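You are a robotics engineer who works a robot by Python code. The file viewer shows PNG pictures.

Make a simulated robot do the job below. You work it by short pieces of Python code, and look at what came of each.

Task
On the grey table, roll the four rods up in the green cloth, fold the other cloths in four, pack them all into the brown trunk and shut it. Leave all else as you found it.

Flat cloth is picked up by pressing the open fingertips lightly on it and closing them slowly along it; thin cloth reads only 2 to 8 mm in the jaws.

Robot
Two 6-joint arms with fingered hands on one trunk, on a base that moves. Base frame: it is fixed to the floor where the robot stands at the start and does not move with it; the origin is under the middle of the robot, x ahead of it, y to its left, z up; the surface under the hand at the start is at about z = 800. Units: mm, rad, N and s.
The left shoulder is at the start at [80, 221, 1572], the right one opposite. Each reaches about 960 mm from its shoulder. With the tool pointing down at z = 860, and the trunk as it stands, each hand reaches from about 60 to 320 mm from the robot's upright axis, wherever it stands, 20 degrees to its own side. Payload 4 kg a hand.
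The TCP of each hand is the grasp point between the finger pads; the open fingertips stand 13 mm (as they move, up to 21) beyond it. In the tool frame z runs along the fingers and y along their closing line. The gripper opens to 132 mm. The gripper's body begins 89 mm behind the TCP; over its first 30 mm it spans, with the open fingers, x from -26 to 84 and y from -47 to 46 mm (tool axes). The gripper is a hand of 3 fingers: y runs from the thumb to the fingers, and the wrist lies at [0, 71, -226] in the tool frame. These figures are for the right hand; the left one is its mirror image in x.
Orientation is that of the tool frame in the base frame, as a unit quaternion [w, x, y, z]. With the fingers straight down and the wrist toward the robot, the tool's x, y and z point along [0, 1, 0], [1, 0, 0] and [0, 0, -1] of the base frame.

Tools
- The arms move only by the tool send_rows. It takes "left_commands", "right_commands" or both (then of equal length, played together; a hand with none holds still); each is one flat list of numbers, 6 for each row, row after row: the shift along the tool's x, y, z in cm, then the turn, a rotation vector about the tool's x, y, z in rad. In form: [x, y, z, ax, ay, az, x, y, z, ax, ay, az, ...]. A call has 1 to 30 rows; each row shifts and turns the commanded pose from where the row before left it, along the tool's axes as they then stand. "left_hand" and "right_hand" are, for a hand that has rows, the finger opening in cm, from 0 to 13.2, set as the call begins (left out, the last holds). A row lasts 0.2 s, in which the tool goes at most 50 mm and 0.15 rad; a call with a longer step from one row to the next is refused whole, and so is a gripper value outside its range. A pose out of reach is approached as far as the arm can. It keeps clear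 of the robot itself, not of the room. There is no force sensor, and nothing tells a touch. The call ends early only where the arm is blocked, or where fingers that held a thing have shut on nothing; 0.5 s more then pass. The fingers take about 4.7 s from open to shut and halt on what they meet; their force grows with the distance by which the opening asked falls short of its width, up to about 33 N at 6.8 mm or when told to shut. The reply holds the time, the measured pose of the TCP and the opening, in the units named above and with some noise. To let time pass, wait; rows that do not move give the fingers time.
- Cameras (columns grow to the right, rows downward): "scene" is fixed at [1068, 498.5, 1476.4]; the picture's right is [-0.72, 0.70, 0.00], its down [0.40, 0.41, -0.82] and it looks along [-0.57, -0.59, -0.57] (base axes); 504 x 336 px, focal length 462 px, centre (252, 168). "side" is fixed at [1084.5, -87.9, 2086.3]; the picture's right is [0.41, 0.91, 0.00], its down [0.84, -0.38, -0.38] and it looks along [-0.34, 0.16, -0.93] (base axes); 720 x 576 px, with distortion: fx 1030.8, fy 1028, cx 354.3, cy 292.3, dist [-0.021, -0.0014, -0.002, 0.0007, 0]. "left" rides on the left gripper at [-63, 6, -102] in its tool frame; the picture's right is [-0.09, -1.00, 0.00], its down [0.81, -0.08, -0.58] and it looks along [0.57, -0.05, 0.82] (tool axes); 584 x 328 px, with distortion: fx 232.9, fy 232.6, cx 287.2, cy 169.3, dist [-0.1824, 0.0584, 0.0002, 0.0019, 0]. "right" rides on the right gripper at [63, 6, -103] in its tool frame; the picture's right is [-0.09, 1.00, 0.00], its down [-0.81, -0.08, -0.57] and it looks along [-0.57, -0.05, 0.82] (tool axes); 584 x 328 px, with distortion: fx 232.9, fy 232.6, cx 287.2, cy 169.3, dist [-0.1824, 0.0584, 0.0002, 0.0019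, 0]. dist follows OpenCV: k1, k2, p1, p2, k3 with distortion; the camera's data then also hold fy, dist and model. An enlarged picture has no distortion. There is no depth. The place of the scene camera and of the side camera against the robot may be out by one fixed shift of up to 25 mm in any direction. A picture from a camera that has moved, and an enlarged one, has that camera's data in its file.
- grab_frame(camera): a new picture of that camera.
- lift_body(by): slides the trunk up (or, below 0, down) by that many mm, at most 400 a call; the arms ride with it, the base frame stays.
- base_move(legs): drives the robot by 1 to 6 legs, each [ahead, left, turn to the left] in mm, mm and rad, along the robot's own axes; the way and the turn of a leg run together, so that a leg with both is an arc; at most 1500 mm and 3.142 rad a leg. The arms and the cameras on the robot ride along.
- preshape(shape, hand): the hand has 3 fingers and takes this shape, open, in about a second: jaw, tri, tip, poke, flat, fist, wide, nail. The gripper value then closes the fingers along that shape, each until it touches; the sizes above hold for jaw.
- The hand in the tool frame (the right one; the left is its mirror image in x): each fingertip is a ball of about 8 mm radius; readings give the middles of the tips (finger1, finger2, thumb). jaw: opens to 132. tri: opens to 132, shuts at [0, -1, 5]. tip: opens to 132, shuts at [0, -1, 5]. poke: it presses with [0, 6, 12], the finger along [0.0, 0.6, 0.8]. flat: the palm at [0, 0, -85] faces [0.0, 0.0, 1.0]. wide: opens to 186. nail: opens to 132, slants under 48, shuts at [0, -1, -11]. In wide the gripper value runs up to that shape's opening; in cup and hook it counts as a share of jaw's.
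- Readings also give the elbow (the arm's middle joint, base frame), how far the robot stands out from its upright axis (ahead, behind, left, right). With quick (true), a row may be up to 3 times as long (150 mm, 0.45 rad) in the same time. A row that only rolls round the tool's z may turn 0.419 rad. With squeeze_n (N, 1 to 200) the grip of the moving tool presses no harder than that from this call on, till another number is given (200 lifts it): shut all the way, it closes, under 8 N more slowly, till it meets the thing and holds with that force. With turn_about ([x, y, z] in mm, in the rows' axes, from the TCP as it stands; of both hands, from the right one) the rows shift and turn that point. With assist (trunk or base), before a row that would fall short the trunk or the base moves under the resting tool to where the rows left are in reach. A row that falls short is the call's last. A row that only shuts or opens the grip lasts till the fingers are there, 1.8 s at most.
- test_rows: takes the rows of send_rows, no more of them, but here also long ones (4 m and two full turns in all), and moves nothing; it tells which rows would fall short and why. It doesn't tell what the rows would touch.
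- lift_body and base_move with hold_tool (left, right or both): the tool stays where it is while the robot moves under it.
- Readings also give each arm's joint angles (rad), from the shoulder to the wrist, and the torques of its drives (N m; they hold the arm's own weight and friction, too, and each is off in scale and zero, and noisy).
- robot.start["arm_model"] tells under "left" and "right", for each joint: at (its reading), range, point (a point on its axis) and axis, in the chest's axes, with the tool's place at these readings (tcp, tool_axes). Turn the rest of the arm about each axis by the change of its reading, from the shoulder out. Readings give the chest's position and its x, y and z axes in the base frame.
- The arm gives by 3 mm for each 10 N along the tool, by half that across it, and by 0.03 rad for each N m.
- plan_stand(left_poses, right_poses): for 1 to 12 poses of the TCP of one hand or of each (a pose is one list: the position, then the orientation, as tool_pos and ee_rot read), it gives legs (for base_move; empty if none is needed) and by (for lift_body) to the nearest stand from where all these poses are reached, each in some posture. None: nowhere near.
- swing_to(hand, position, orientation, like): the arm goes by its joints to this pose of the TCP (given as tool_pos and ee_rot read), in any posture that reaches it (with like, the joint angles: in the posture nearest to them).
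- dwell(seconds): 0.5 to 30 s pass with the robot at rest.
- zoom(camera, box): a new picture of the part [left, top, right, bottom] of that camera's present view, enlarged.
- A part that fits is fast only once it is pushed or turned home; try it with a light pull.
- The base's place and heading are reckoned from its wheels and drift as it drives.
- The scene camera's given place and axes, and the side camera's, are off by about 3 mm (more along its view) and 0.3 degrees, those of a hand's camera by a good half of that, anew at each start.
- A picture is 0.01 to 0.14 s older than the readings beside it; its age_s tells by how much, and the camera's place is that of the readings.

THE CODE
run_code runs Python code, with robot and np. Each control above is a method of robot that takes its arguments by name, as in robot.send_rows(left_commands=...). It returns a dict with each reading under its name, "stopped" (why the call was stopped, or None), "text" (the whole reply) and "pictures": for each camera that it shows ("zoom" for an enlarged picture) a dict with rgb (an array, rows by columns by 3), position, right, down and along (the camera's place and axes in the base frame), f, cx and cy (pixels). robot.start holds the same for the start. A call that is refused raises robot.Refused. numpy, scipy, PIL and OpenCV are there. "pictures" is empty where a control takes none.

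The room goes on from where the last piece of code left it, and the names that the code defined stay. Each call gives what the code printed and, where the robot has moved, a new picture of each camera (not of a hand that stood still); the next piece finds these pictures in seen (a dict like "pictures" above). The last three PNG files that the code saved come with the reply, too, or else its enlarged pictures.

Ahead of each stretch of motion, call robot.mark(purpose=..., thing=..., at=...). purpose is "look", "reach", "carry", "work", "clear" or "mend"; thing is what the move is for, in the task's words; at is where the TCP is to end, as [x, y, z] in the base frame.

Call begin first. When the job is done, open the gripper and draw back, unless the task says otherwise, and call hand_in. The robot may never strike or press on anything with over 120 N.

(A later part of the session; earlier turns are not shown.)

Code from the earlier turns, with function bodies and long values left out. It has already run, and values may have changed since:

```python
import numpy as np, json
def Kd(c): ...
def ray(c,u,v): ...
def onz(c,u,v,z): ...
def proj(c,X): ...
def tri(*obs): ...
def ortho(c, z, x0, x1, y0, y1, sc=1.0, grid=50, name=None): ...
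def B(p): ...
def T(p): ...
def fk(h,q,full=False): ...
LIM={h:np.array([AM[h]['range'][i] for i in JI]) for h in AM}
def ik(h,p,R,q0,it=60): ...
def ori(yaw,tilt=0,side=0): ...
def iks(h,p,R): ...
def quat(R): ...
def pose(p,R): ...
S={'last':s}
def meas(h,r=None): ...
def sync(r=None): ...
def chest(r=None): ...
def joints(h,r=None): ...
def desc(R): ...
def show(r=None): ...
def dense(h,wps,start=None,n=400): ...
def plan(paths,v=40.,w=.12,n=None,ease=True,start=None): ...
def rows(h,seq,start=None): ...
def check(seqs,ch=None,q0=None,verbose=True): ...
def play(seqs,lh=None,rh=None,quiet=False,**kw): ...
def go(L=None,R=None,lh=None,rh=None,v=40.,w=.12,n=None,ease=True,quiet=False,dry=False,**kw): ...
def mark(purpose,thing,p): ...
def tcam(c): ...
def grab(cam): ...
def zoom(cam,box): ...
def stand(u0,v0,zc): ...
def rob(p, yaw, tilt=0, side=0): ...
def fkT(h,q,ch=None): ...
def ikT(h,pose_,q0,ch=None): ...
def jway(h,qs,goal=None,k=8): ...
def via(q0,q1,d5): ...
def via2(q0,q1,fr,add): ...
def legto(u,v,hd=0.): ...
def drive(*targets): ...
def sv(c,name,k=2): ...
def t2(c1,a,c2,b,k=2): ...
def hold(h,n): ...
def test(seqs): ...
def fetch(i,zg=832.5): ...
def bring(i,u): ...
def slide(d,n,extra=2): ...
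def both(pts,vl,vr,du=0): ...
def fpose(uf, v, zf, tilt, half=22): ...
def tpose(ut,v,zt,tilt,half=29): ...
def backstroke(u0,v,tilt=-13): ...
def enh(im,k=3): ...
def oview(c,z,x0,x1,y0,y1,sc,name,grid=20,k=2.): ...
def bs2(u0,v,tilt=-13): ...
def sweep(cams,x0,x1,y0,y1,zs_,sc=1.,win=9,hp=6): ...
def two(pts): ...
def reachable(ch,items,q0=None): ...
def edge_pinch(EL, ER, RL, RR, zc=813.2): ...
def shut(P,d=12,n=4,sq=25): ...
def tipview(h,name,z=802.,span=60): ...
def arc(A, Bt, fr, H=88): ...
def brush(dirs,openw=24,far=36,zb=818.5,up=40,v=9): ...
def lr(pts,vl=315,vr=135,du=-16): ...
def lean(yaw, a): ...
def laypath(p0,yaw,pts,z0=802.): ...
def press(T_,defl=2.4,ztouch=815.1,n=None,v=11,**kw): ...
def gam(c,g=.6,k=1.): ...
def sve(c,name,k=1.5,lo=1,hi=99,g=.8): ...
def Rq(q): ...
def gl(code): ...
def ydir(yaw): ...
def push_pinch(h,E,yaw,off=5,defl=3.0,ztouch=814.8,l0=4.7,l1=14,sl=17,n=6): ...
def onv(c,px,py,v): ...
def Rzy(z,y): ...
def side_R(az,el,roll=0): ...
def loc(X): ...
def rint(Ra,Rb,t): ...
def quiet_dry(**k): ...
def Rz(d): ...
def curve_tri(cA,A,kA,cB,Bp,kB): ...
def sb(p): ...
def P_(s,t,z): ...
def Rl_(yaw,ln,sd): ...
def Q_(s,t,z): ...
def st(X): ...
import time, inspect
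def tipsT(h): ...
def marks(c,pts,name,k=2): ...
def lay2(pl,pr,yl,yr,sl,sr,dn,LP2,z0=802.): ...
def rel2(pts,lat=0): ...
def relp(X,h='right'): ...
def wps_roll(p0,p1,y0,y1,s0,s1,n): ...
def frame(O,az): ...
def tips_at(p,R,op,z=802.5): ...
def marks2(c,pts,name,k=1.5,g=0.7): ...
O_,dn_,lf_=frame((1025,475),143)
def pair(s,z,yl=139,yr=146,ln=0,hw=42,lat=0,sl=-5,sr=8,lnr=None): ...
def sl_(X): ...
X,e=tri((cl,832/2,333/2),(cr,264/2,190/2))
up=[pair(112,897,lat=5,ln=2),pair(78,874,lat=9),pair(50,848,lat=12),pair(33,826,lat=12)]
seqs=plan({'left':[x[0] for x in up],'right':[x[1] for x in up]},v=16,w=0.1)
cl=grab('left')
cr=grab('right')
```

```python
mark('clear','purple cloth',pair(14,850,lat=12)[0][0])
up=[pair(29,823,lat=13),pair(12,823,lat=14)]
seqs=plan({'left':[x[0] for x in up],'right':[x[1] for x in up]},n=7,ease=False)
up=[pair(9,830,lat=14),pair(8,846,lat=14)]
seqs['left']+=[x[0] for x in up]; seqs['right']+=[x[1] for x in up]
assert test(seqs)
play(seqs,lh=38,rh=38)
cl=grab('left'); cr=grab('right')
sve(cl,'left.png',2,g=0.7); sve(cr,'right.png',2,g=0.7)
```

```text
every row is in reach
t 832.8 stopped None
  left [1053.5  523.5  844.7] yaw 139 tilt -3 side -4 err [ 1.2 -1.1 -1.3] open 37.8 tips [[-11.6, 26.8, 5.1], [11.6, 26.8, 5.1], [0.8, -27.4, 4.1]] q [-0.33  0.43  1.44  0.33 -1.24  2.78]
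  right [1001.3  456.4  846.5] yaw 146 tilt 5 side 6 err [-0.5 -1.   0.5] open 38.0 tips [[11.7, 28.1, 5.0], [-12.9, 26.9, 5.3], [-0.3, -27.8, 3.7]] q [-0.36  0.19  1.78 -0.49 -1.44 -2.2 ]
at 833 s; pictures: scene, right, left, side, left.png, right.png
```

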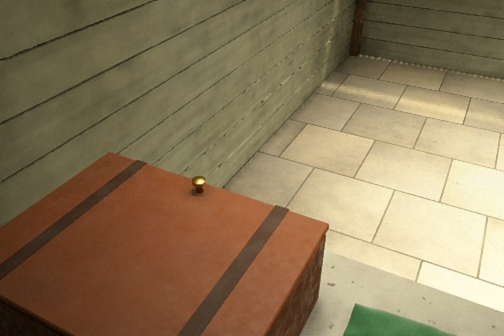

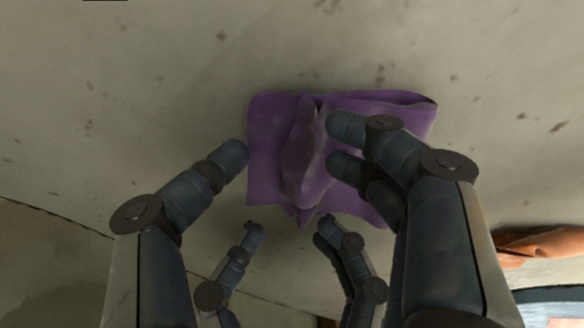

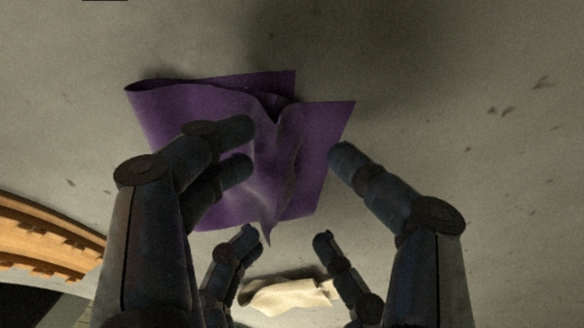

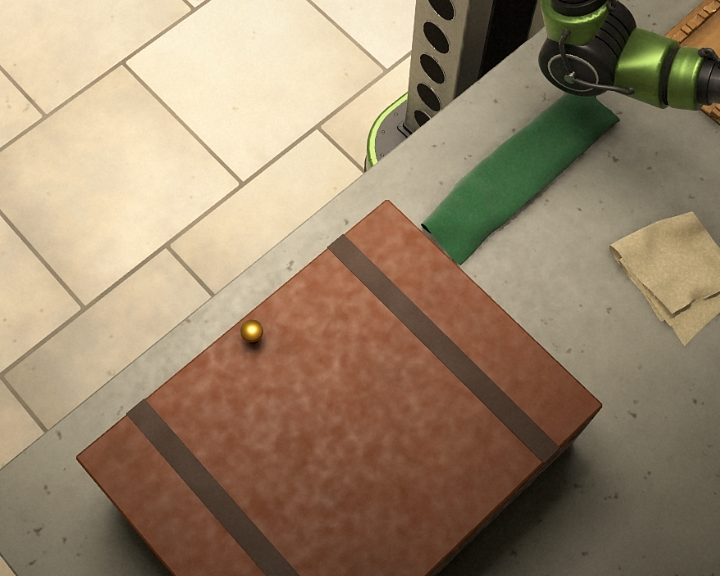

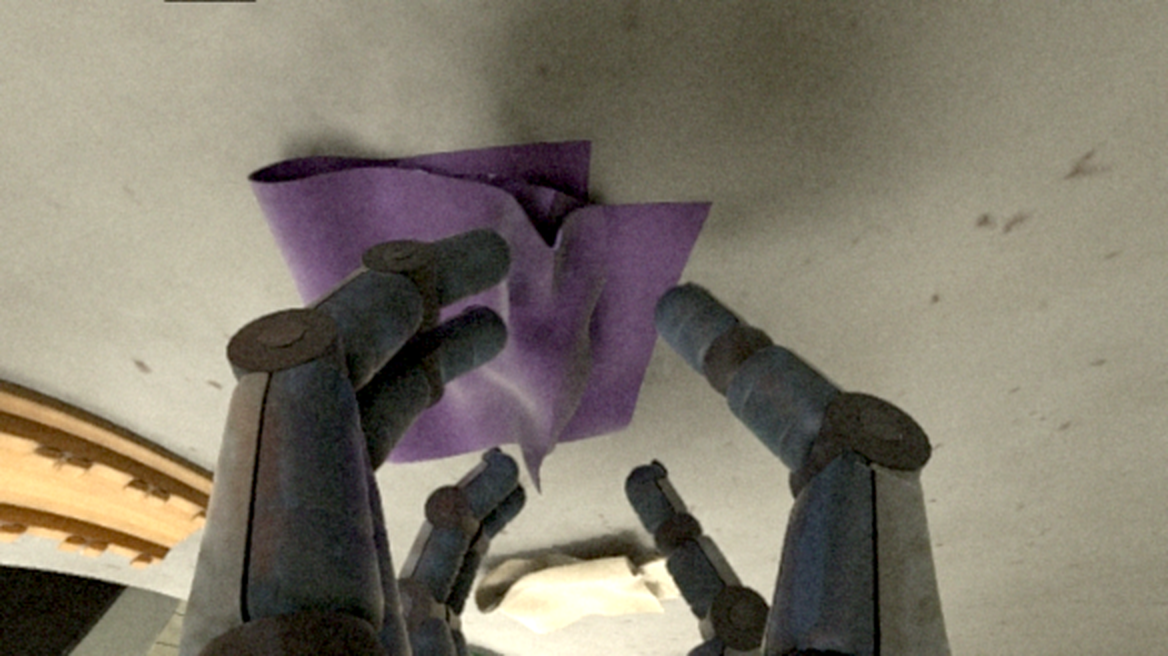

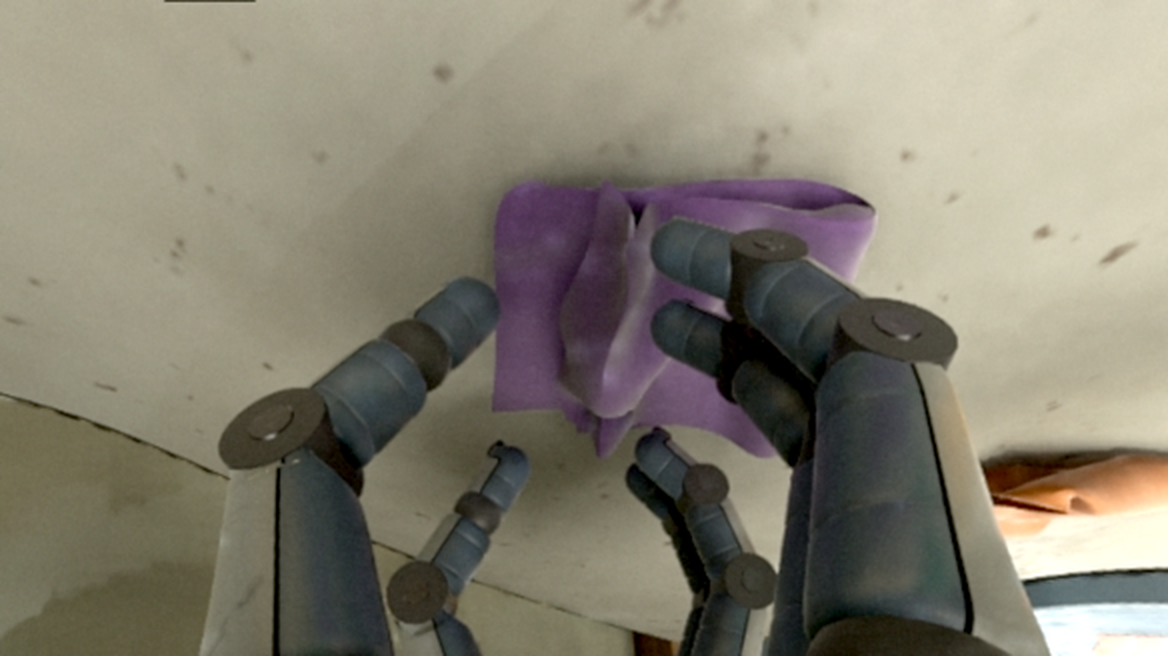

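```python
zl=zoom('left',[210,70,370,260]); sve(zl,'zl.png',1.6,g=0.7)
zr=zoom('right',[220,70,380,240]); sve(zr,'zr.png',1.6,g=0.7)
print(sl_(tri((cl,552/2,247/2),(cr,603/2,457/2))[0]), tri((cl,552/2,247/2),(cr,603/2,457/2))[1])
for px in [(590,141),(711,203),(590,205),(630,428),(250,178)]:
    print(px,sl_(onz(cl,px[0]/2,px[1]/2,803)))
for px in [(608,183),(562,320),(497,215),(875,210),(565,395)]:
    print('R',px,sl_(onz(cr,px[0]/2,px[1]/2,808)))
```

```text
[ 15.  66. 830.] [1.4, 1.4]
(590, 141) [  4.  88. 803.]
(711, 203) [-36.  69. 803.]
(590, 205) [  3.  67. 803.]
(630, 428) [-21. -42. 803.]
(250, 178) [115.  78. 803.]
R (608, 183) [ 19. -48. 808.]
R (562, 320) [  2.   6. 808.]
R (497, 215) [-16. -38. 808.]
R (875, 210) [108. -38. 808.]
R (565, 395) [  1.  49. 808.]
at 833 s; pictures: zl.png, zr.png
```

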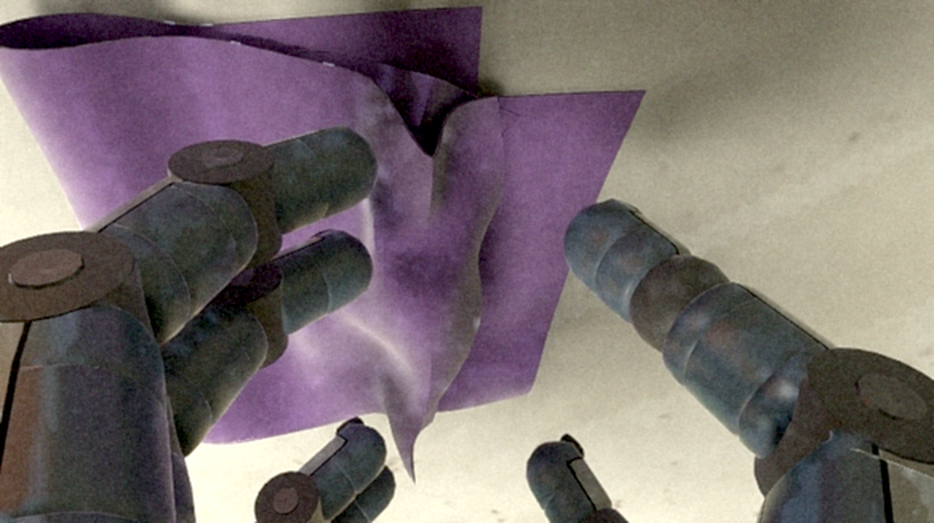

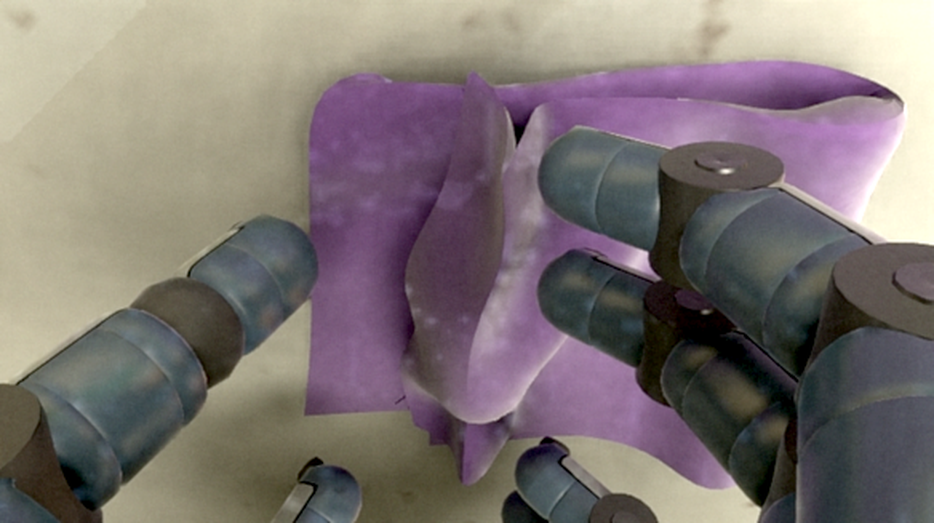

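```python
def pr_(s,z,sR=None):
    L=(O_+s*dn_+55*lf_+[0,0,z],Rl_(141,-0.5,-3)); R=(O_+(s+3 if sR is None else sR)*dn_-22*lf_+[0,0,z],Rl_(144,-0.5,7))
    return L,R
mark('work','purple cloth',pr_(12,816)[0][0])
up=[pr_(21,848),pr_(27.5,832)]
seqs=plan({'left':[x[0] for x in up],'right':[x[1] for x in up]},n=4)
s2={'left':seqs['left']+[pr_(27.5,815)[0],pr_(12,815)[0]],'right':seqs['right']+[pr_(27.5,815)[1],pr_(12,815)[1]]}
assert test(s2)
play(seqs,lh=24,rh=24,quiet=True)
L1,R1=pr_(27.5,816)
press({'left':(L1[0][0],L1[0][1],L1[1]),'right':(R1[0][0],R1[0][1],R1[1])},defl=0.9,ztouch=817)
seqs=slide({'left':-15*dn_,'right':-15*dn_},5,1)
for h in seqs: 
    p_,R_=seqs[h][-1]; seqs[h]+=[(p_+[0,0,6],R_),(p_+[0,0,20]+6*dn_,R_),(p_+[0,0,42]+20*dn_,R_),(p_+[0,0,62]+34*dn_,R_)]
assert test(seqs)
play(seqs,lh=54,rh=54)
cl=grab('left'); cr=grab('right')
sve(cl,'left.png',2,g=0.7); sve(cr,'right.png',2,g=0.7)
```

```text
every row is in reach
left free [ 0.6 -0.2 -1.4] cmd z 817.5 meas [1036.1  535.3  817.5] give 1.4
right free [-0.5 -1.1  1. ] cmd z 815.1 meas [986.9 476.2 816.4] give 0.3
every row is in reach
t 838.3 stopped None
  left [1020.8  546.9  878.2] yaw 141 tilt -2 side -2 err [ 0.4 -0.2 -1.3] open 53.5 tips [[-12.6, 34.4, 5.2], [11.4, 34.4, 4.9], [0.4, -36.5, 4.3]] q [-0.33  0.35  1.67  0.26 -1.37  2.84]
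  right [971.6 487.2 877.1] yaw 144 tilt 4 side 6 err [-1.1 -1.1  0. ] open 53.8 tips [[11.8, 34.7, 5.5], [-12.4, 34.8, 4.2], [-0.2, -35.8, 4.7]] q [-0.46  0.2   1.87 -0.55 -1.6  -2.15]
at 838 s; pictures: scene, right, left, side, left.png, right.png
```

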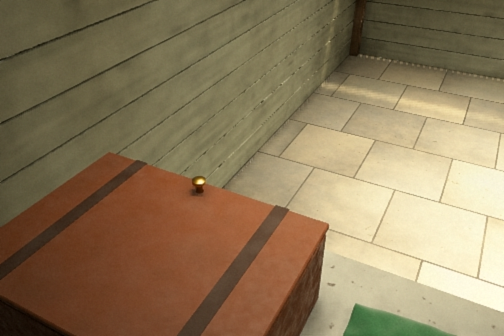

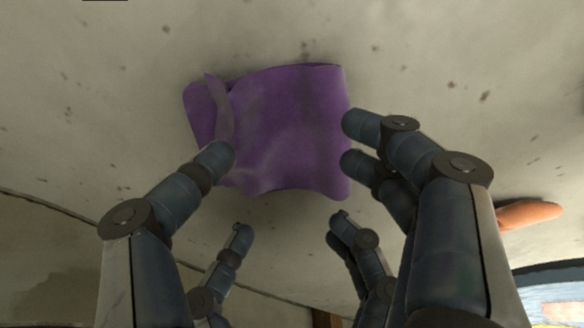

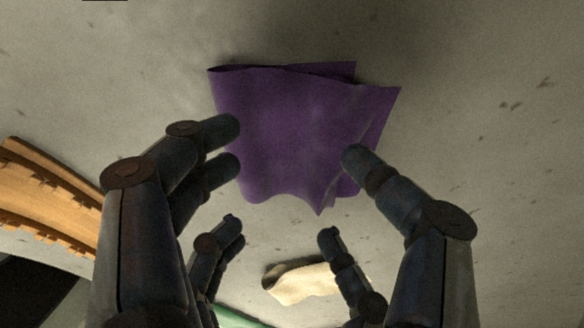

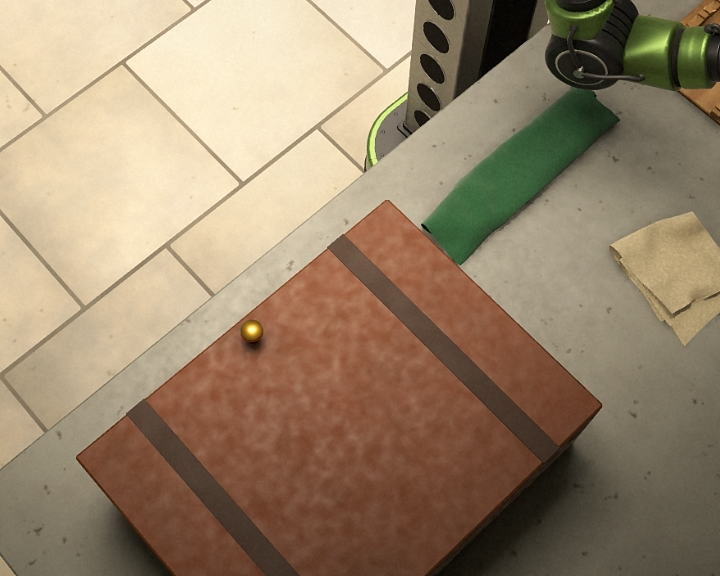

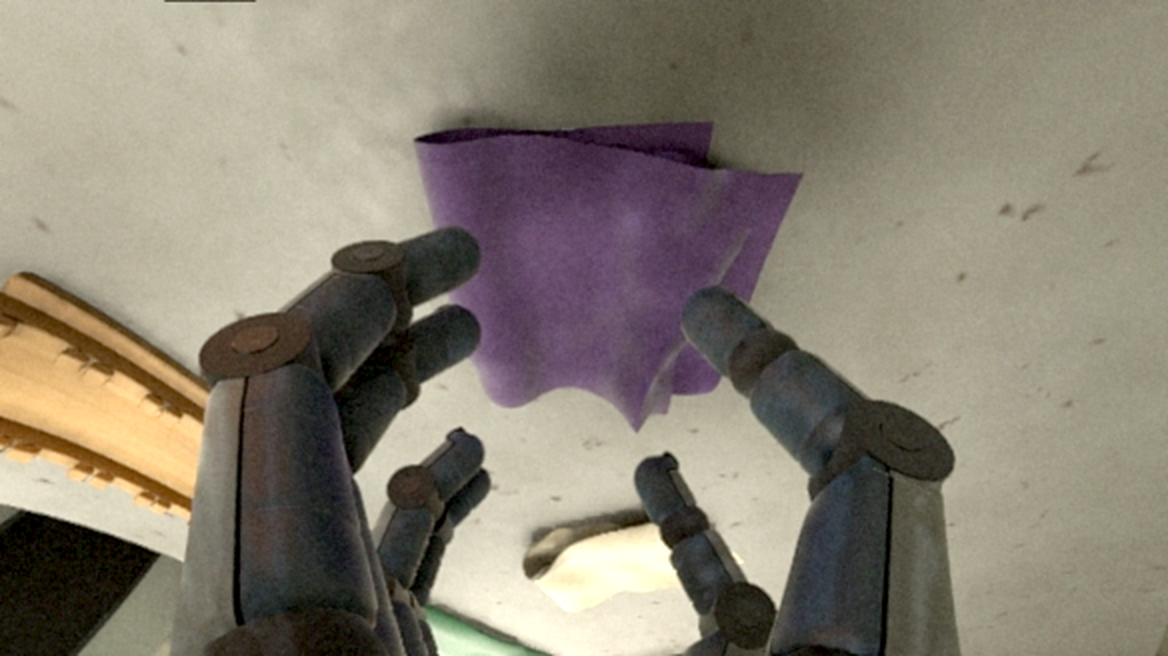

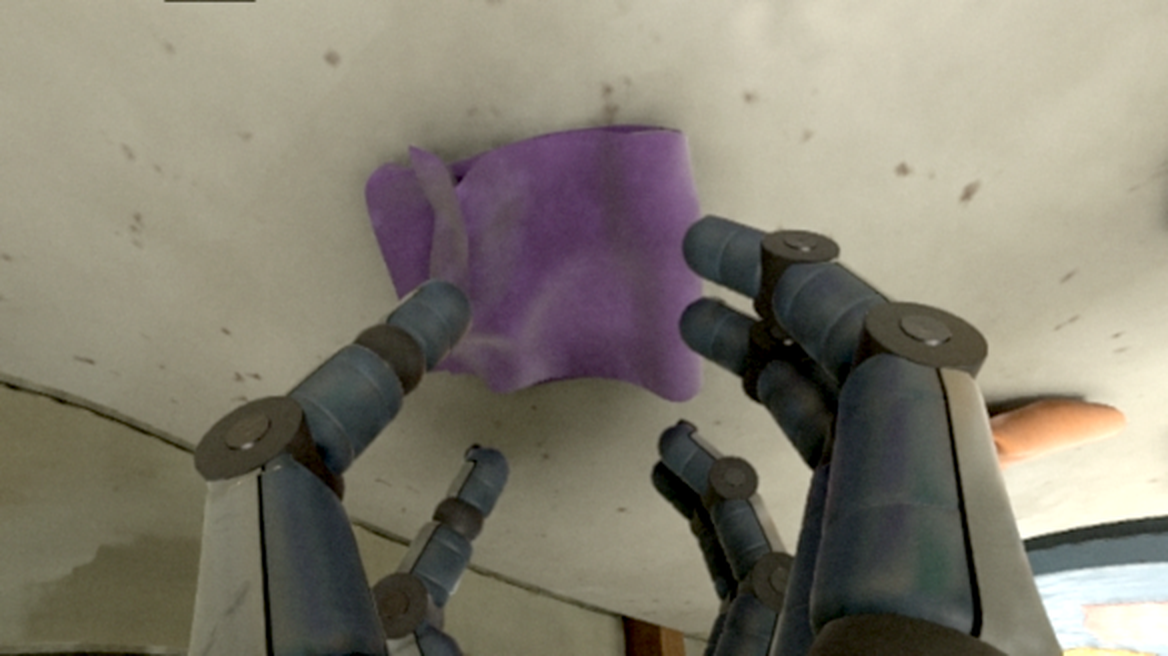

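```python
oview(cl,806,880,1120,400,640,3.2,'ol.png',grid=20)
z1=zoom('side',[400,380,640,576]); sve(z1,'z1.png',1.4,g=0.55)
z2=zoom('scene',[150,150,350,336]); sve(z2,'z2.png',1.8,g=0.8)
```

```text
at 838 s; pictures: ol.png, z1.png, z2.png
```

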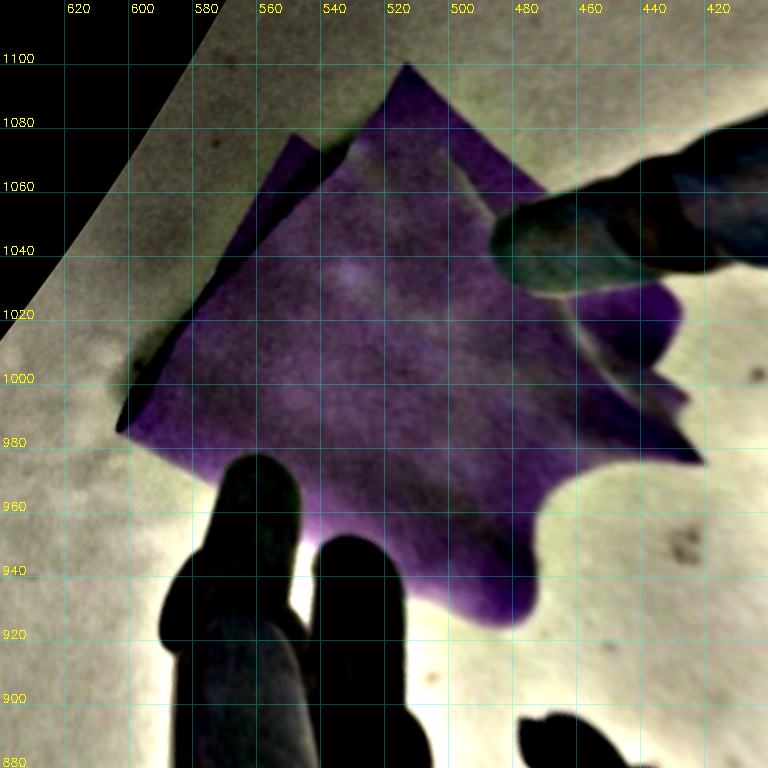

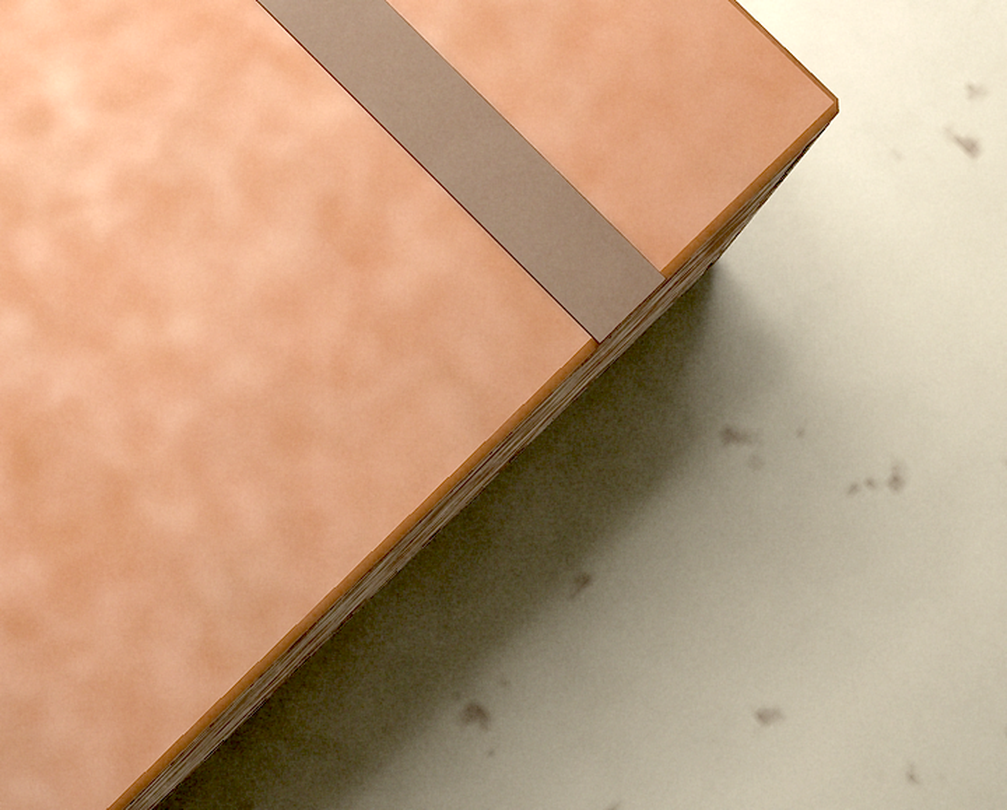

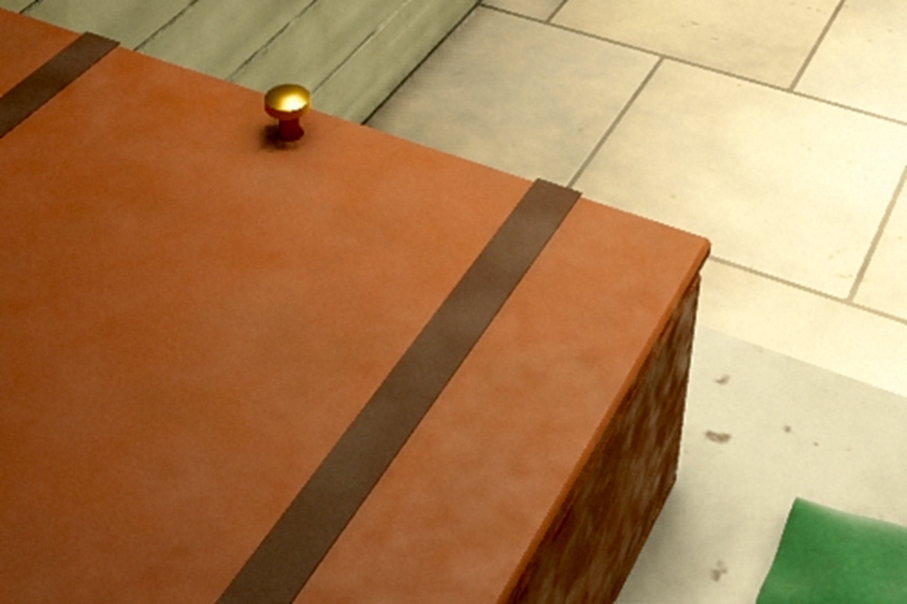

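```python
cs=grab('side'); cc=grab('scene')
z3=zoom('side',[220,300,284,364]); sv(z3,'z3.png',1.0)
z4=zoom('scene',[178,168,218,204]); sv(z4,'z4.png',1.5)
print(z3['rgb'].shape,z4['rgb'].shape)
print('FL',tri((cs,387.5,200),(z2,708/1.8,241/1.8)))
print('FR',tri((cs,77,458),(cc,109,153)))
for z in (970,975): print(z,np.round(onz(z1,837/1.4,103/1.4,z),1))
print('BL foot',np.round(onz(z1,714/1.4,263/1.4,801),1),'FL foot',np.round(onz(z2,677/1.8,482/1.8,801),1))
print(cs['position'],cc['position'])
```

```text
(579, 720, 3) (336, 504, 3)
FL (array([613.7,  -7. , 979.8]), [4.9, 4.9])
FR (array([ 613.9, -471.5,  975.4]), [4.2, 4.2])
970 [9.569e+02 9.000e-01 9.700e+02]
975 [ 9.571e+02 -9.000e-01  9.750e+02]
BL foot [958.6  -1.8 801. ] FL foot [620.4  -9.6 801. ]
[1004.38420547 -418.66259423 2086.3       ] [1169.8042328   144.16662903 1476.4       ]
at 838 s; pictures: z3.png, z4.png
```

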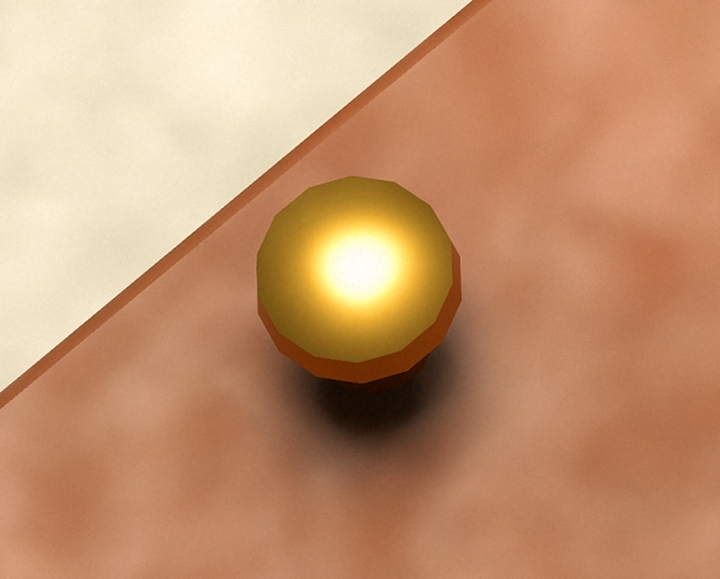

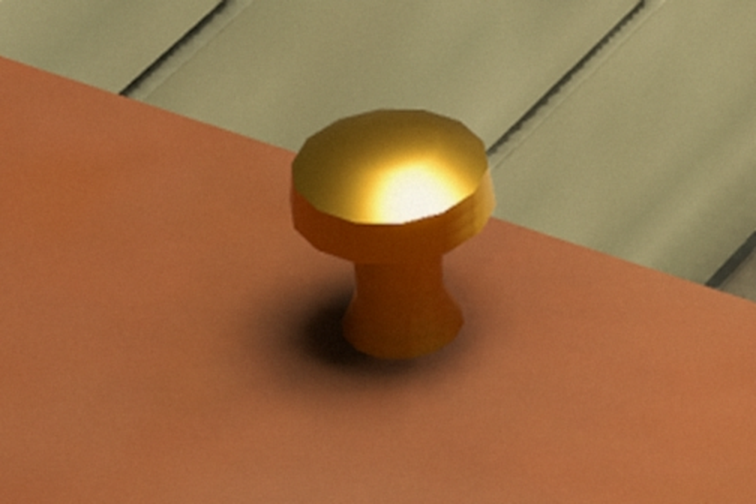

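```python
Kt,e=tri((z3,354,269),(z4,390/1.5,166/1.5)); print('top centre',np.round(Kt,1),e)
d4=np.linalg.norm(Kt-z4['position']); d3=np.linalg.norm(Kt-z3['position'])
print('head dia',205/1.5*d4/z4['f'],206*d3/z3['f'],'stem',88/1.5*d4/z4['f'])
o_,d_=ray(z4,403/1.5,320/1.5); d_=d_/np.linalg.norm(d_); k_=((Kt[:2]-o_[:2])@d_[:2])/(d_[:2]@d_[:2]); print('foot',np.round(o_+k_*d_,1))
print('rim thickness',38/1.5*d4/z4['f']/np.cos(np.radians(36)))
print(LIM); print(stand(430,-140,1450))
print(S['last']['trunk travel left (down, up)'], S['last']['stands out'])
print(np.round(T(S['last']['left_elbow'])),np.round(T(S['last']['right_elbow'])))
```

```text
top centre [ 638.2 -238.6 1004.3] [4.2, 4.2]
head dia 25.615802243005994 25.675116933314523 stem 10.996051694558671
foot [ 640.4 -241.6  977.9]
rim thickness 5.869215458930663
{'left': array([[-1.8675 ,  1.8675 ],
       [-1.15192,  2.16421],
       [ 0.03491,  2.56563],
       [-2.86234,  2.86234],
       [-2.00713,  2.00713],
       [-3.00197,  3.00197]]), 'right': array([[-1.8675 ,  1.8675 ],
       [-1.15192,  2.16421],
       [ 0.03491,  2.56563],
       [-2.86234,  2.86234],
       [-2.00713,  2.00713],
       [-3.00197,  3.00197]])}
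(array([ 434, -140, 1450]), array([[1., 0., 0.],
       [0., 1., 0.],
       [0., 0., 1.]]))
[-585.0, 255.0] [660.0, 290.0, 310.0, 320.0]
[664. 703. 993.] [611. 364. 973.]
at 838 s; pictures: none, as the robot has not moved
```

```python
am=robot.start['arm_model']['right']
if isinstance(am,dict):
    for k,v_ in am.items(): print(k,v_)
else: print(am)
t0=time.time(); res=ikT('right',(np.array([900,-200,1000.]),Rl_(180,0,0)),np.array([0,0.2,1.9,0,-1.5,-2.9]),stand(430,-140,1450)); print(res,time.time()-t0)
print(fk('right',np.zeros(6),True))
```

```text
at [0.08081, 0.77877, 0.0, 0.55397, -0.05725, -2.02615, -0.08709]
range [[-1.8675, 1.8675], [-1.15192, 2.16421], [0.0, 0.0], [0.03491, 2.56563], [-2.86234, 2.86234], [-2.00713, 2.00713], [-3.00197, 3.00197]]
point [[73.6, -220.9, 104.0], [74.0, -220.9, 0.4], [153.1, -227.2, -79.4], [364.4, -244.3, -238.7], [461.7, -252.2, -301.1], [687.2, -270.4, -355.0], [642.5, -270.4, -408.9]]
axis [[0.0038, 0.0, -1.0], [-0.0807, -0.9967, -0.0003], [0.0, 0.0, 0.0], [-0.0807, -0.9967, -0.0003], [0.9695, -0.0785, -0.2322], [-0.0674, -0.9962, 0.0554], [-0.638, 0.0004, -0.77]]
slides [False, False, False, False, False, False, False]
tcp [617.9, -270.4, -581.1]
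tool_axes [[0.0004, 1.0, 0.0002], [1.0, -0.0004, 0.0062], [0.0062, 0.0001, -1.0]]
(array([-0.46507048,  0.02640038,  2.09928427, -0.29211   , -1.48937048,
       -2.74906573]), 0.020117319682993927) 0.004177093505859375
(array([ 168.49422843, -220.93653831, -934.54756945]), array([[-1.30084689e-04,  7.63668523e-01,  6.45638352e-01],
       [ 1.00000009e+00,  1.14209309e-04, -2.96513756e-05],
       [-2.11073818e-05,  6.45638424e-01, -7.63668494e-01]]), array([[ 7.36000000e+01, -2.20900000e+02,  1.04000000e+02],
       [ 7.39999794e+01, -2.20899490e+02,  3.99999922e-01],
       [ 1.13429983e+02, -2.20860513e+02, -3.74425030e+02],
       [ 7.58113722e+01, -2.20902487e+02, -4.84007412e+02],
       [ 7.67865121e+01, -2.20868355e+02, -7.16570840e+02],
       [ 7.70188536e+01, -2.20901035e+02, -7.86594014e+02]]), array([[ 3.79997256e-03,  0.00000000e+00, -9.99992780e-01],
       [ 1.84664065e-05, -1.00000000e+00,  6.73042720e-06],
       [ 1.84664065e-05, -1.00000000e+00,  6.73042720e-06],
       [ 3.73094575e-03, -7.86239008e-05, -9.99993037e-01],
       [ 4.46979637e-05, -9.99999995e-01,  8.52711442e-05],
       [ 3.72131312e-03, -2.98234039e-05, -9.99993075e-01]]))
at 838 s; pictures: none, as the robot has not moved
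```

```python
def Ry(d):
    c_,s_=np.cos(np.radians(d)),np.sin(np.radians(d)); return np.array([[c_,0,s_],[0,1,0],[-s_,0,c_]])
HG=np.array([957.,0,968.]); KN=np.array([638.5,-239.,995.])
def lidpose(th,R0,p0=None,piv=0,H=None):
    H=HG if H is None else H; p0=KN if p0 is None else p0
    Hh=np.array([H[0],p0[1],H[2]])
    return Hh+Ry(th)@(p0-Hh), Ry(th*(1-piv))@R0
print(np.round(lidpose(90,np.eye(3))[0]))
def trypath(h,ch,R0,piv=0,ths=(0,15,30,45,60,75,90,100,110)):
    best=None
    for q4,q5,q6 in [(0,-1.2,0),(0.6,-1.2,2.3),(-0.6,-1.2,-2.3),(1.5,-1.2,1.0),(-1.5,-1.2,-1.0),(1.5,1.2,1.0),(-1.5,1.2,-1.0)]:
        q=np.array([-0.8,0.0,2.0,q4,q5,q6]); Q=[]; okk=True
        for th in ths:
            q,e=ikT(h,lidpose(th,R0,piv=piv),q,ch)
            if e>1.5: okk=False; break
            Q.append(q.copy())
        if okk:
            Q=np.array(Q); m_=np.minimum(Q-LIM[h][:,0],LIM[h][:,1]-Q).min(0)
            sc=m_.min()-0.2*max(0,np.abs(np.diff(Q,axis=0)).max()-0.7)
            if best is None or sc>best[0]: best=(sc,Q,m_)
    return best
t0=time.time(); out=[]
for h,v0s in (('left',(-140,-40,60)),('right',(215,320,430))):
    for v0 in v0s:
        for zc in (1450,1570):
            for yaw in (90,115):
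                b_=trypath(h,stand(430,v0,zc),Rl_(yaw,36,0))
                if b_: print(h,v0,zc,yaw,round(b_[0],2),np.round(b_[2],2),np.round(b_[1][0],2),np.round(b_[1][-1],2))
                else: print(h,v0,zc,yaw,None)
print(time.time()-t0)
```

```text
[ 984. -239. 1286.]
left -140 1450 90 None
left -140 1450 115 None
left -140 1570 90 None
left -140 1570 115 None
left -40 1450 90 None
left -40 1450 115 None
left -40 1570 90 None
left -40 1570 115 None
left 60 1450 90 None
left 60 1450 115 None
left 60 1570 90 None
left 60 1570 115 None
right 215 1450 90 None
right 215 1450 115 None
right 215 1570 90 None
right 215 1570 115 None
right 320 1450 90 None
right 320 1450 115 None
right 320 1570 90 None
right 320 1570 115 None
right 430 1450 90 None
right 430 1450 115 None
right 430 1570 90 None
right 430 1570 115 None
4.9334094524383545
at 838 s; pictures: none, as the robot has not moved
```

```python
Z0={h:fk(h,np.zeros(6),True) for h in ('left','right')}
for h in Z0: print(h,np.round(Z0[h][3],2).tolist(),np.round(Z0[h][2],1).tolist(),np.round(Z0[h][0],1))
def aik(h,p,R,ch):
    """all closed-form solutions, table frame; returns list of (q, elbow, wrist)"""
    cp,cR=ch; p=cR.T@(np.array(p)-cp); R=cR.T@R
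    p0,R0,P,A=Z0[h]; Wt=R0.T@(P[4]-p0); W=p+R@Wt
    Sx=P[1]; d=W-Sx; sols=[]
    e0=(P[2]-P[1])[[0,2]]; w0=(P[4]-P[2])[[0,2]]; L1=np.linalg.norm(e0); L2=np.linalg.norm(w0)
    a1=np.arctan2(e0[0],-e0[1]); a2=np.arctan2(w0[0],-w0[1])
    s1=A[0][2]; s4=-A[3][2]; s6=-A[5][2]
    for flip in (0,1):
        az=np.arctan2(d[1],d[0])+np.pi*flip; az=(az+np.pi)%(2*np.pi)-np.pi
        r=np.hypot(d[0],d[1])*(1-2*flip); Dd=np.hypot(r,d[2])
        if Dd>L1+L2 or Dd<abs(L1-L2): continue
        g=np.arctan2(r,-d[2]); b1=np.arccos((L1*L1+Dd*Dd-L2*L2)/(2*L1*Dd)); b2=np.arccos((L2*L2+Dd*Dd-L1*L1)/(2*L2*Dd))
        q2=g-b1-a1; q3=(g+b2-a2)-q2
        R3=Rz(np.degrees(az))@Ry(-np.degrees(q2+q3))
        M=R3.T@R@R0.T
        el=Sx+Rz(np.degrees(az))@np.array([L1*np.sin(g-b1),0,-L1*np.cos(g-b1)])
        for sg in (1,-1):
            be=sg*np.arccos(np.clip(M[2,2],-1,1)); al=np.arctan2(sg*M[1,2],sg*M[0,2]); ga=np.arctan2(sg*M[2,1],-sg*M[2,0])
            q=np.array([az*np.sign(s1),q2,q3,-al*np.sign(s4),-be,-ga*np.sign(s6)])
            sols.append((q,cp+cR@el,cp+cR@W))
    return sols
for h in ('left','right'):
    print(np.round(joints(h),2),[np.round(s_[0],2).tolist() for s_ in aik(h,*meas(h),chest())][:2])
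def marg(h,q): return np.minimum(q-LIM[h][:,0],LIM[h][:,1]-q)
for h,v0,zc in (('left',-40,1500),('right',320,1500)):
    for th in (0,30,60,90,105):
        ss=aik(h,*lidpose(th,Rl_(90,36,0)),stand(430,v0,zc))
        print(h,th,[np.round(s_[0],2).tolist() for s_ in ss[:2]], np.round(ss[0][2]) if ss else None)
```

```text
left [[-0.0, 0.0, 1.0], [0.0, -1.0, -0.0], [0.0, -1.0, -0.0], [-0.0, -0.0, 1.0], [0.0, -1.0, -0.0], [-0.0, -0.0, 1.0]] [[73.6, 220.8, 104.0], [74.0, 220.8, 0.4], [113.4, 220.8, -374.5], [75.9, 220.8, -484.1], [76.8, 220.8, -716.6], [77.0, 220.8, -786.7]] [ 168.4  220.8 -934.5]
right [[0.0, 0.0, -1.0], [0.0, -1.0, 0.0], [0.0, -1.0, 0.0], [0.0, -0.0, -1.0], [0.0, -1.0, 0.0], [0.0, -0.0, -1.0]] [[73.6, -220.9, 104.0], [74.0, -220.9, 0.4], [113.4, -220.9, -374.4], [75.8, -220.9, -484.0], [76.8, -220.9, -716.6], [77.0, -220.9, -786.6]] [ 168.5 -220.9 -934.5]
[-0.33  0.35  1.67  0.26 -1.37  2.84] [[-0.33, 0.36, 1.65, 0.27, -1.36, 2.83], [-0.33, 0.36, 1.65, -2.87, 1.36, -0.31]]
[-0.46  0.2   1.87 -0.55 -1.6  -2.15] [[-0.45, 0.21, 1.85, -0.55, -1.59, -2.15], [-0.45, 0.21, 1.85, 2.59, 1.59, 0.99]]
left 0 [[-1.05, -0.32, 2.01, 0.96, -0.63, 2.15], [-1.05, -0.32, 2.01, -2.18, 0.63, -0.99]] [ 639.  -49. 1136.]
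left 30 [[-0.73, -0.01, 2.13, 1.04, -1.19, 2.83], [-0.73, -0.01, 2.13, -2.1, 1.19, -0.32]] [ 765.  -49. 1273.]
left 60 [[-0.49, 0.41, 1.74, 1.32, -1.41, -3.04], [-0.49, 0.41, 1.74, -1.82, 1.41, 0.1]] [ 943.  -49. 1328.]
left 90 [[-0.36, 0.88, 0.78, 1.56, -1.45, -3.05], [-0.36, 0.88, 0.78, -1.58, 1.45, 0.09]] [1125.  -49. 1286.]
left 105 [] None
right 0 [[0.85, -0.5, 2.13, -1.16, -0.78, -1.91], [0.85, -0.5, 2.13, 1.98, 0.78, 1.23]] [ 638.  -49. 1136.]
right 30 [[0.52, -0.14, 2.27, -1.17, -1.35, -2.75], [0.52, -0.14, 2.27, 1.97, 1.35, 0.39]] [ 765.  -49. 1273.]
right 60 [[0.33, 0.33, 1.86, -1.4, -1.54, 3.02], [0.33, 0.33, 1.86, 1.74, 1.54, -0.12]] [ 943.  -49. 1328.]
right 90 [[0.24, 0.78, 0.97, -1.57, -1.58, 2.96], [0.24, 0.78, 0.97, 1.57, 1.58, -0.18]] [1125.  -49. 1287.]
right 105 [] None
at 838 s; pictures: none, as the robot has not moved
```

```python
def follow(h,ch,poses,branch):
    Q=[];E=[];W=[]
    for p_,R_ in poses:
        ss=aik(h,p_,R_,ch)
        if not ss: return None
        q,e,w=ss[branch]; Q.append(q);E.append(e);W.append(w)
    return np.array(Q),np.array(E),np.array(W)
ths=np.array([0,12,25,38,50,62,75,88,100])
t0=time.time(); out=[]
for yaw in range(0,360,15):
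  for ln,sd in [(36,0),(36,20),(36,-20),(20,30),(20,-30),(0,30),(0,-30),(-30,0),(-25,20),(-25,-20),(15,0)]:
    R0=Rl_(yaw,ln,sd); poses=[lidpose(t_,R0) for t_ in ths]
    Wend=poses[-1][0]+poses[-1][1]@np.array([0,71,-226])
    if Wend[0]>1215: continue
    for h,sg in (('left',1),('right',-1)):
      for dv in (-250,-150,-70,0,70,150,250):
        v0=Wend[1]+dv-sg*221
        if v0<-200: continue
        for zc in (1400,1500,1620):
          ch=stand(435,v0,zc)
          for br in (0,1):
            f_=follow(h,ch,poses,br)
            if f_ is None: break
            Q,E,W=f_; m_=np.minimum(Q-LIM[h][:,0],LIM[h][:,1]-Q).min(0)
            if m_.min()<0.04 or np.abs(np.diff(Q,axis=0)).max()>1.0: continue
            col=np.hypot(W[:,0]-435,W[:,1]-v0).min()
            out.append((round(m_.min(),2),h,br,yaw,ln,sd,round(v0),zc,round(col),round(E[:,1].min()),round(E[:,2].min()),round(Wend[0])))
  if time.time()-t0>100: print('cut',yaw); break
print(len(out),time.time()-t0)
out.sort(key=lambda x:-x[0])
for o_ in [x for x in out if x[2]==0][:25]: print(o_)
print()
for o_ in [x for x in out if x[2]==1][:10]: print(o_)
```

```text
96 4.724523305892944
(np.float64(0.2), 'left', 0, 120, 36, -20, -15, 1400, 169, 78, 1024, 1173)
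(np.float64(0.2), 'right', 0, 120, 36, -20, 427, 1400, 500, 78, 1024, 1173)
(np.float64(0.11), 'left', 0, 45, 36, 20, -131, 1400, 299, 18, 1024, 1151)
(np.float64(0.11), 'right', 0, 45, 36, 20, 311, 1400, 471, 18, 1024, 1151)
(np.float64(0.1), 'left', 0, 45, 20, 30, -137, 1400, 240, 8, 1026, 1192)
(np.float64(0.1), 'right', 0, 45, 20, 30, 305, 1400, 436, 8, 1026, 1192)
(np.float64(0.1), 'left', 0, 135, 36, -20, -31, 1400, 121, 51, 1025, 1181)
(np.float64(0.1), 'right', 0, 135, 36, -20, 411, 1400, 486, 51, 1025, 1181)
(np.float64(0.07), 'left', 0, 60, 36, 20, -195, 1500, 284, -8, 1124, 1160)
(np.float64(0.07), 'right', 0, 60, 36, 20, 247, 1500, 378, -8, 1124, 1160)
(np.float64(0.07), 'left', 0, 135, 36, -20, -131, 1500, 137, 15, 1123, 1181)
(np.float64(0.07), 'right', 0, 135, 36, -20, 311, 1500, 389, 15, 1124, 1181)
(np.float64(0.05), 'left', 0, 30, 36, 20, -160, 1400, 341, -11, 1024, 1144)
(np.float64(0.05), 'right', 0, 30, 36, 20, 282, 1400, 499, -11, 1024, 1144)

(np.float64(0.36), 'left', 1, 75, 36, -20, -146, 1400, 322, 4, 1023, 1147)
(np.float64(0.36), 'right', 1, 75, 36, -20, 296, 1400, 487, 4, 1024, 1147)
(np.float64(0.35), 'left', 1, 60, 36, 20, -15, 1400, 243, 78, 1024, 1160)
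(np.float64(0.35), 'right', 1, 60, 36, 20, 427, 1400, 529, 78, 1024, 1160)
(np.float64(0.33), 'right', 1, 90, 36, -20, 240, 1500, 396, -16, 1124, 1155)
(np.float64(0.33), 'left', 1, 105, 36, -20, -112, 1500, 229, 34, 1125, 1164)
(np.float64(0.33), 'right', 1, 105, 36, -20, 330, 1500, 430, 34, 1125, 1164)
(np.float64(0.31), 'left', 1, 105, 36, -20, -12, 1400, 220, 82, 1023, 1164)
(np.float64(0.31), 'right', 1, 105, 36, -20, 430, 1400, 519, 82, 1024, 1164)
(np.float64(0.3), 'left', 1, 60, 36, 0, -145, 1400, 307, 2, 1024, 1161)
at 838 s; pictures: none, as the robot has not moved
```

```python
def boxd(P,lo,hi):
    d_=np.maximum(np.maximum(lo-P,P-hi),0); return np.linalg.norm(d_,axis=-1)
LIDLO=np.array([612.,-473,963]); LIDHI=np.array([958.,-2,978]); BOXLO=np.array([620.,-473,801]); BOXHI=np.array([959.,-2,964])
def clear_arm(E,W,Sh,th,tcp=None,Rt=None):
    f_=np.linspace(0,1,9)[:,None]
    P=np.vstack([E*(1-f_)+W*f_,Sh*(1-f_)+E*f_]); rad=np.r_[np.linspace(62,50,9),np.full(9,62)]
    Pl=(P-HG)@Ry(th)+HG
    return min((boxd(Pl,LIDLO,LIDHI)-rad).min(),(boxd(P,BOXLO,BOXHI)-rad).min(),(P[:,1]+590-rad).min())
def standh(u0,v0,zc,hd): return (np.array([u0,v0,zc])+Rz(hd)@[4,0,0],Rz(hd))
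def search(thmax,grips,hands,hds,tlim=50):
    ths=np.linspace(0,thmax,9); t0=time.time(); out=[]
    for yaw,ln,sd in grips:
        R0=Rl_(yaw,ln,sd); poses=[lidpose(t_,R0) for t_ in ths]
        Wend=poses[-1][0]+poses[-1][1]@np.array([0,71,-226])
        for h in hands:
          sg=1 if h=='left' else -1
          for hd in hds:
            so=Rz(hd*-sg)@[78,sg*221,0]
            for vs in (60,130,200,280,360):
              v0=vs-so[1]
              if v0<-170 or np.hypot(Wend[0]-425-so[0],Wend[1]-vs)>718: continue
              for zc in (1400,1480,1570):
                ch=standh(425,v0,zc,hd*-sg); Sh=ch[0]+ch[1]@[74,sg*221,0]
                for br in (0,1):
                    f_=follow(h,ch,poses,br)
                    if f_ is None: break
                    Q,E,W=f_; m_=np.minimum(Q-LIM[h][:,0],LIM[h][:,1]-Q).min(0)
                    if m_.min()<0.03 or np.abs(np.diff(Q,axis=0)).max()>1.0: continue
                    cl_=min(clear_arm(E[i],W[i],Sh,ths[i]) for i in range(len(ths)))
                    col=np.hypot(W[:,0]-425,W[:,1]-v0).min()
                    out.append((round(float(min(m_.min()*200,cl_))),round(float(m_.min()),2),round(float(cl_)),h,br,yaw,ln,sd,hd*-sg,round(float(v0)),zc,round(float(col))))
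        if time.time()-t0>tlim: print('cut',yaw); break
    out.sort(key=lambda x:-x[0]); return out
grips=[(y,l,s) for y in (45,60,75,90,105,120,135,150) for l,s in [(36,0),(36,-12),(36,12),(26,0)]]
out=search(108,grips,('left',),(0,25,45,60))
print(len(out))
for o_ in [x for x in out if x[4]==0][:14]: print(o_)
print()
for o_ in [x for x in out if x[4]==1][:10]: print(o_)
```

```text
343
(3, 0.35, 3, 'left', 0, 105, 36, -12, -60, 317, 1400, 416)
(-6, 0.3, -6, 'left', 0, 120, 36, -12, -60, 317, 1400, 403)
(-9, 0.27, -9, 'left', 0, 105, 36, -12, -60, 237, 1400, 348)
(-13, 0.28, -13, 'left', 0, 105, 36, -12, -45, 179, 1400, 303)
(-13, 0.31, -13, 'left', 0, 105, 36, -12, -60, 237, 1480, 348)
(-14, 0.25, -14, 'left', 0, 105, 36, 0, -60, 237, 1400, 336)
(-17, 0.25, -17, 'left', 0, 105, 36, -12, -45, 179, 1480, 303)
(-17, 0.24, -17, 'left', 0, 120, 36, -12, -60, 237, 1400, 330)
(-18, 0.34, -18, 'left', 0, 120, 36, 0, -60, 237, 1480, 333)
(-19, 0.26, -19, 'left', 0, 105, 36, 0, -45, 179, 1400, 286)
(-20, 0.32, -20, 'left', 0, 105, 36, 0, -60, 237, 1480, 336)
(-21, 0.09, -21, 'left', 0, 60, 36, 12, -60, 237, 1480, 401)
(-21, 0.09, -21, 'left', 0, 105, 36, 12, -45, 179, 1480, 276)
(-21, 0.25, -21, 'left', 0, 120, 36, -12, -45, 179, 1400, 280)

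(-6, 0.31, -6, 'left', 1, 60, 36, 12, -60, 317, 1400, 463)
(-13, 0.03, -13, 'left', 1, 75, 36, 12, -60, 237, 1480, 361)
(-15, 0.24, -15, 'left', 1, 75, 36, 0, -60, 237, 1400, 393)
(-15, 0.09, -15, 'left', 1, 90, 36, -12, -45, 179, 1400, 341)
(-16, 0.4, -16, 'left', 1, 60, 36, 12, -60, 237, 1400, 401)
(-16, 0.13, -16, 'left', 1, 90, 36, -12, -60, 237, 1480, 383)
(-17, 0.15, -17, 'left', 1, 75, 36, 12, -45, 179, 1480, 318)
(-19, 0.42, -19, 'left', 1, 60, 36, 12, -45, 179, 1400, 361)
(-19, 0.3, -19, 'left', 1, 75, 36, 0, -45, 179, 1400, 352)
(-21, 0.53, -21, 'left', 1, 60, 36, 12, -60, 237, 1480, 401)
at 838 s; pictures: none, as the robot has not moved
```

```python
def lidpose2(th,yaw,al,sd=0,p0=None,H=None):
    return lidpose(th,Rl_(yaw,al,sd),p0=p0,H=H)
def search2(thmax,grips,h='left',tlim=100,u0s=(425,350,270),hds=(0,-25,-45),vss=(-110,-20,70,170),zcs=(1460,1560,1660),brs=(0,)):
    ths=np.linspace(0,thmax,9); t0=time.time(); out=[]; sg=1 if h=='left' else -1
    for yaw,a0,a1 in grips:
        poses=[lidpose2(t_,yaw,a0+(a1-a0)*t_/thmax) for t_ in ths]
        Wend=poses[-1][0]+poses[-1][1]@np.array([0,71,-226])
        for u0 in u0s:
          for hd in hds:
            so=Rz(hd)@[78,sg*221,0]
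            for vs in vss:
              v0=vs-so[1]
              if v0<-200 or np.hypot(Wend[0]-u0-so[0],Wend[1]-vs)>718: continue
              for zc in zcs:
                ch=standh(u0,v0,zc,hd); Sh=ch[0]+ch[1]@[74,sg*221,0]
                for br in brs:
                    f_=follow(h,ch,poses,br)
                    if f_ is None: break
                    Q,E,W=f_; m_=np.minimum(Q-LIM[h][:,0],LIM[h][:,1]-Q).min(0)
                    if m_.min()<0.02 or np.abs(np.diff(Q,axis=0)).max()>1.0: continue
                    cl_=min(clear_arm(E[i],W[i],Sh,ths[i]) for i in range(len(ths)))
                    col=np.hypot(W[:,0]-u0,W[:,1]-v0).min()
                    out.append((round(float(min(m_.min()*200,cl_,(col-150)/2))),round(float(m_.min()),2),int(m_.argmin())+1,round(float(cl_)),br,yaw,a0,a1,u0,hd,round(float(v0)),zc,round(float(col))))
        if time.time()-t0>tlim: print('cut',yaw); break
    out.sort(key=lambda x:-x[0]); return out
grips=[(y,a0,a1) for y in (135,150,165,180,195) for a0,a1 in [(20,60),(30,65),(40,60),(45,45),(55,55),(35,50)]]
out=search2(108,grips,brs=(0,1))
print(len(out))
for br in (0,1):
    seen_=set()
    for o_ in [x for x in out if x[4]==br]:
        k=o_[5:8]
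        if k in seen_: continue
        seen_.add(k); print(o_)
    print()
```

```text
142
(55, 0.4, 6, 64, 0, 150, 30, 65, 350, -45, 69, 1660, 260)
(44, 0.39, 6, 44, 0, 135, 30, 65, 350, -45, 69, 1660, 248)
(37, 0.27, 6, 37, 0, 135, 20, 60, 350, -45, 69, 1660, 278)
(36, 0.27, 6, 42, 0, 135, 40, 60, 350, -45, 69, 1660, 223)
(33, 0.3, 5, 33, 0, 150, 20, 60, 425, -45, 69, 1660, 252)
(31, 0.33, 5, 40, 0, 150, 40, 60, 425, -45, 69, 1660, 212)
(31, 0.15, 5, 46, 0, 165, 30, 65, 425, -45, 69, 1660, 267)
(29, 0.27, 5, 29, 0, 150, 35, 50, 425, -45, 69, 1660, 220)
(29, 0.15, 5, 47, 0, 165, 40, 60, 425, -45, 69, 1660, 257)
(23, 0.32, 5, 40, 0, 150, 55, 55, 425, -45, 69, 1660, 196)
(23, 0.12, 5, 37, 0, 165, 20, 60, 425, -45, 69, 1660, 281)
(19, 0.35, 3, 19, 0, 135, 35, 50, 425, -45, 69, 1660, 193)
(11, 0.26, 6, 17, 0, 135, 45, 45, 425, -45, 69, 1660, 173)
(5, 0.02, 5, 75, 0, 180, 30, 65, 350, -45, -31, 1660, 237)
(4, 0.29, 3, 24, 0, 135, 55, 55, 425, -45, 69, 1660, 158)
(-21, 0.12, 5, 23, 0, 150, 45, 45, 425, -45, -31, 1660, 108)
(-33, 0.1, 5, 59, 0, 165, 55, 55, 425, -25, -97, 1660, 83)
at 838 s; pictures: none, as the robot has not moved
```

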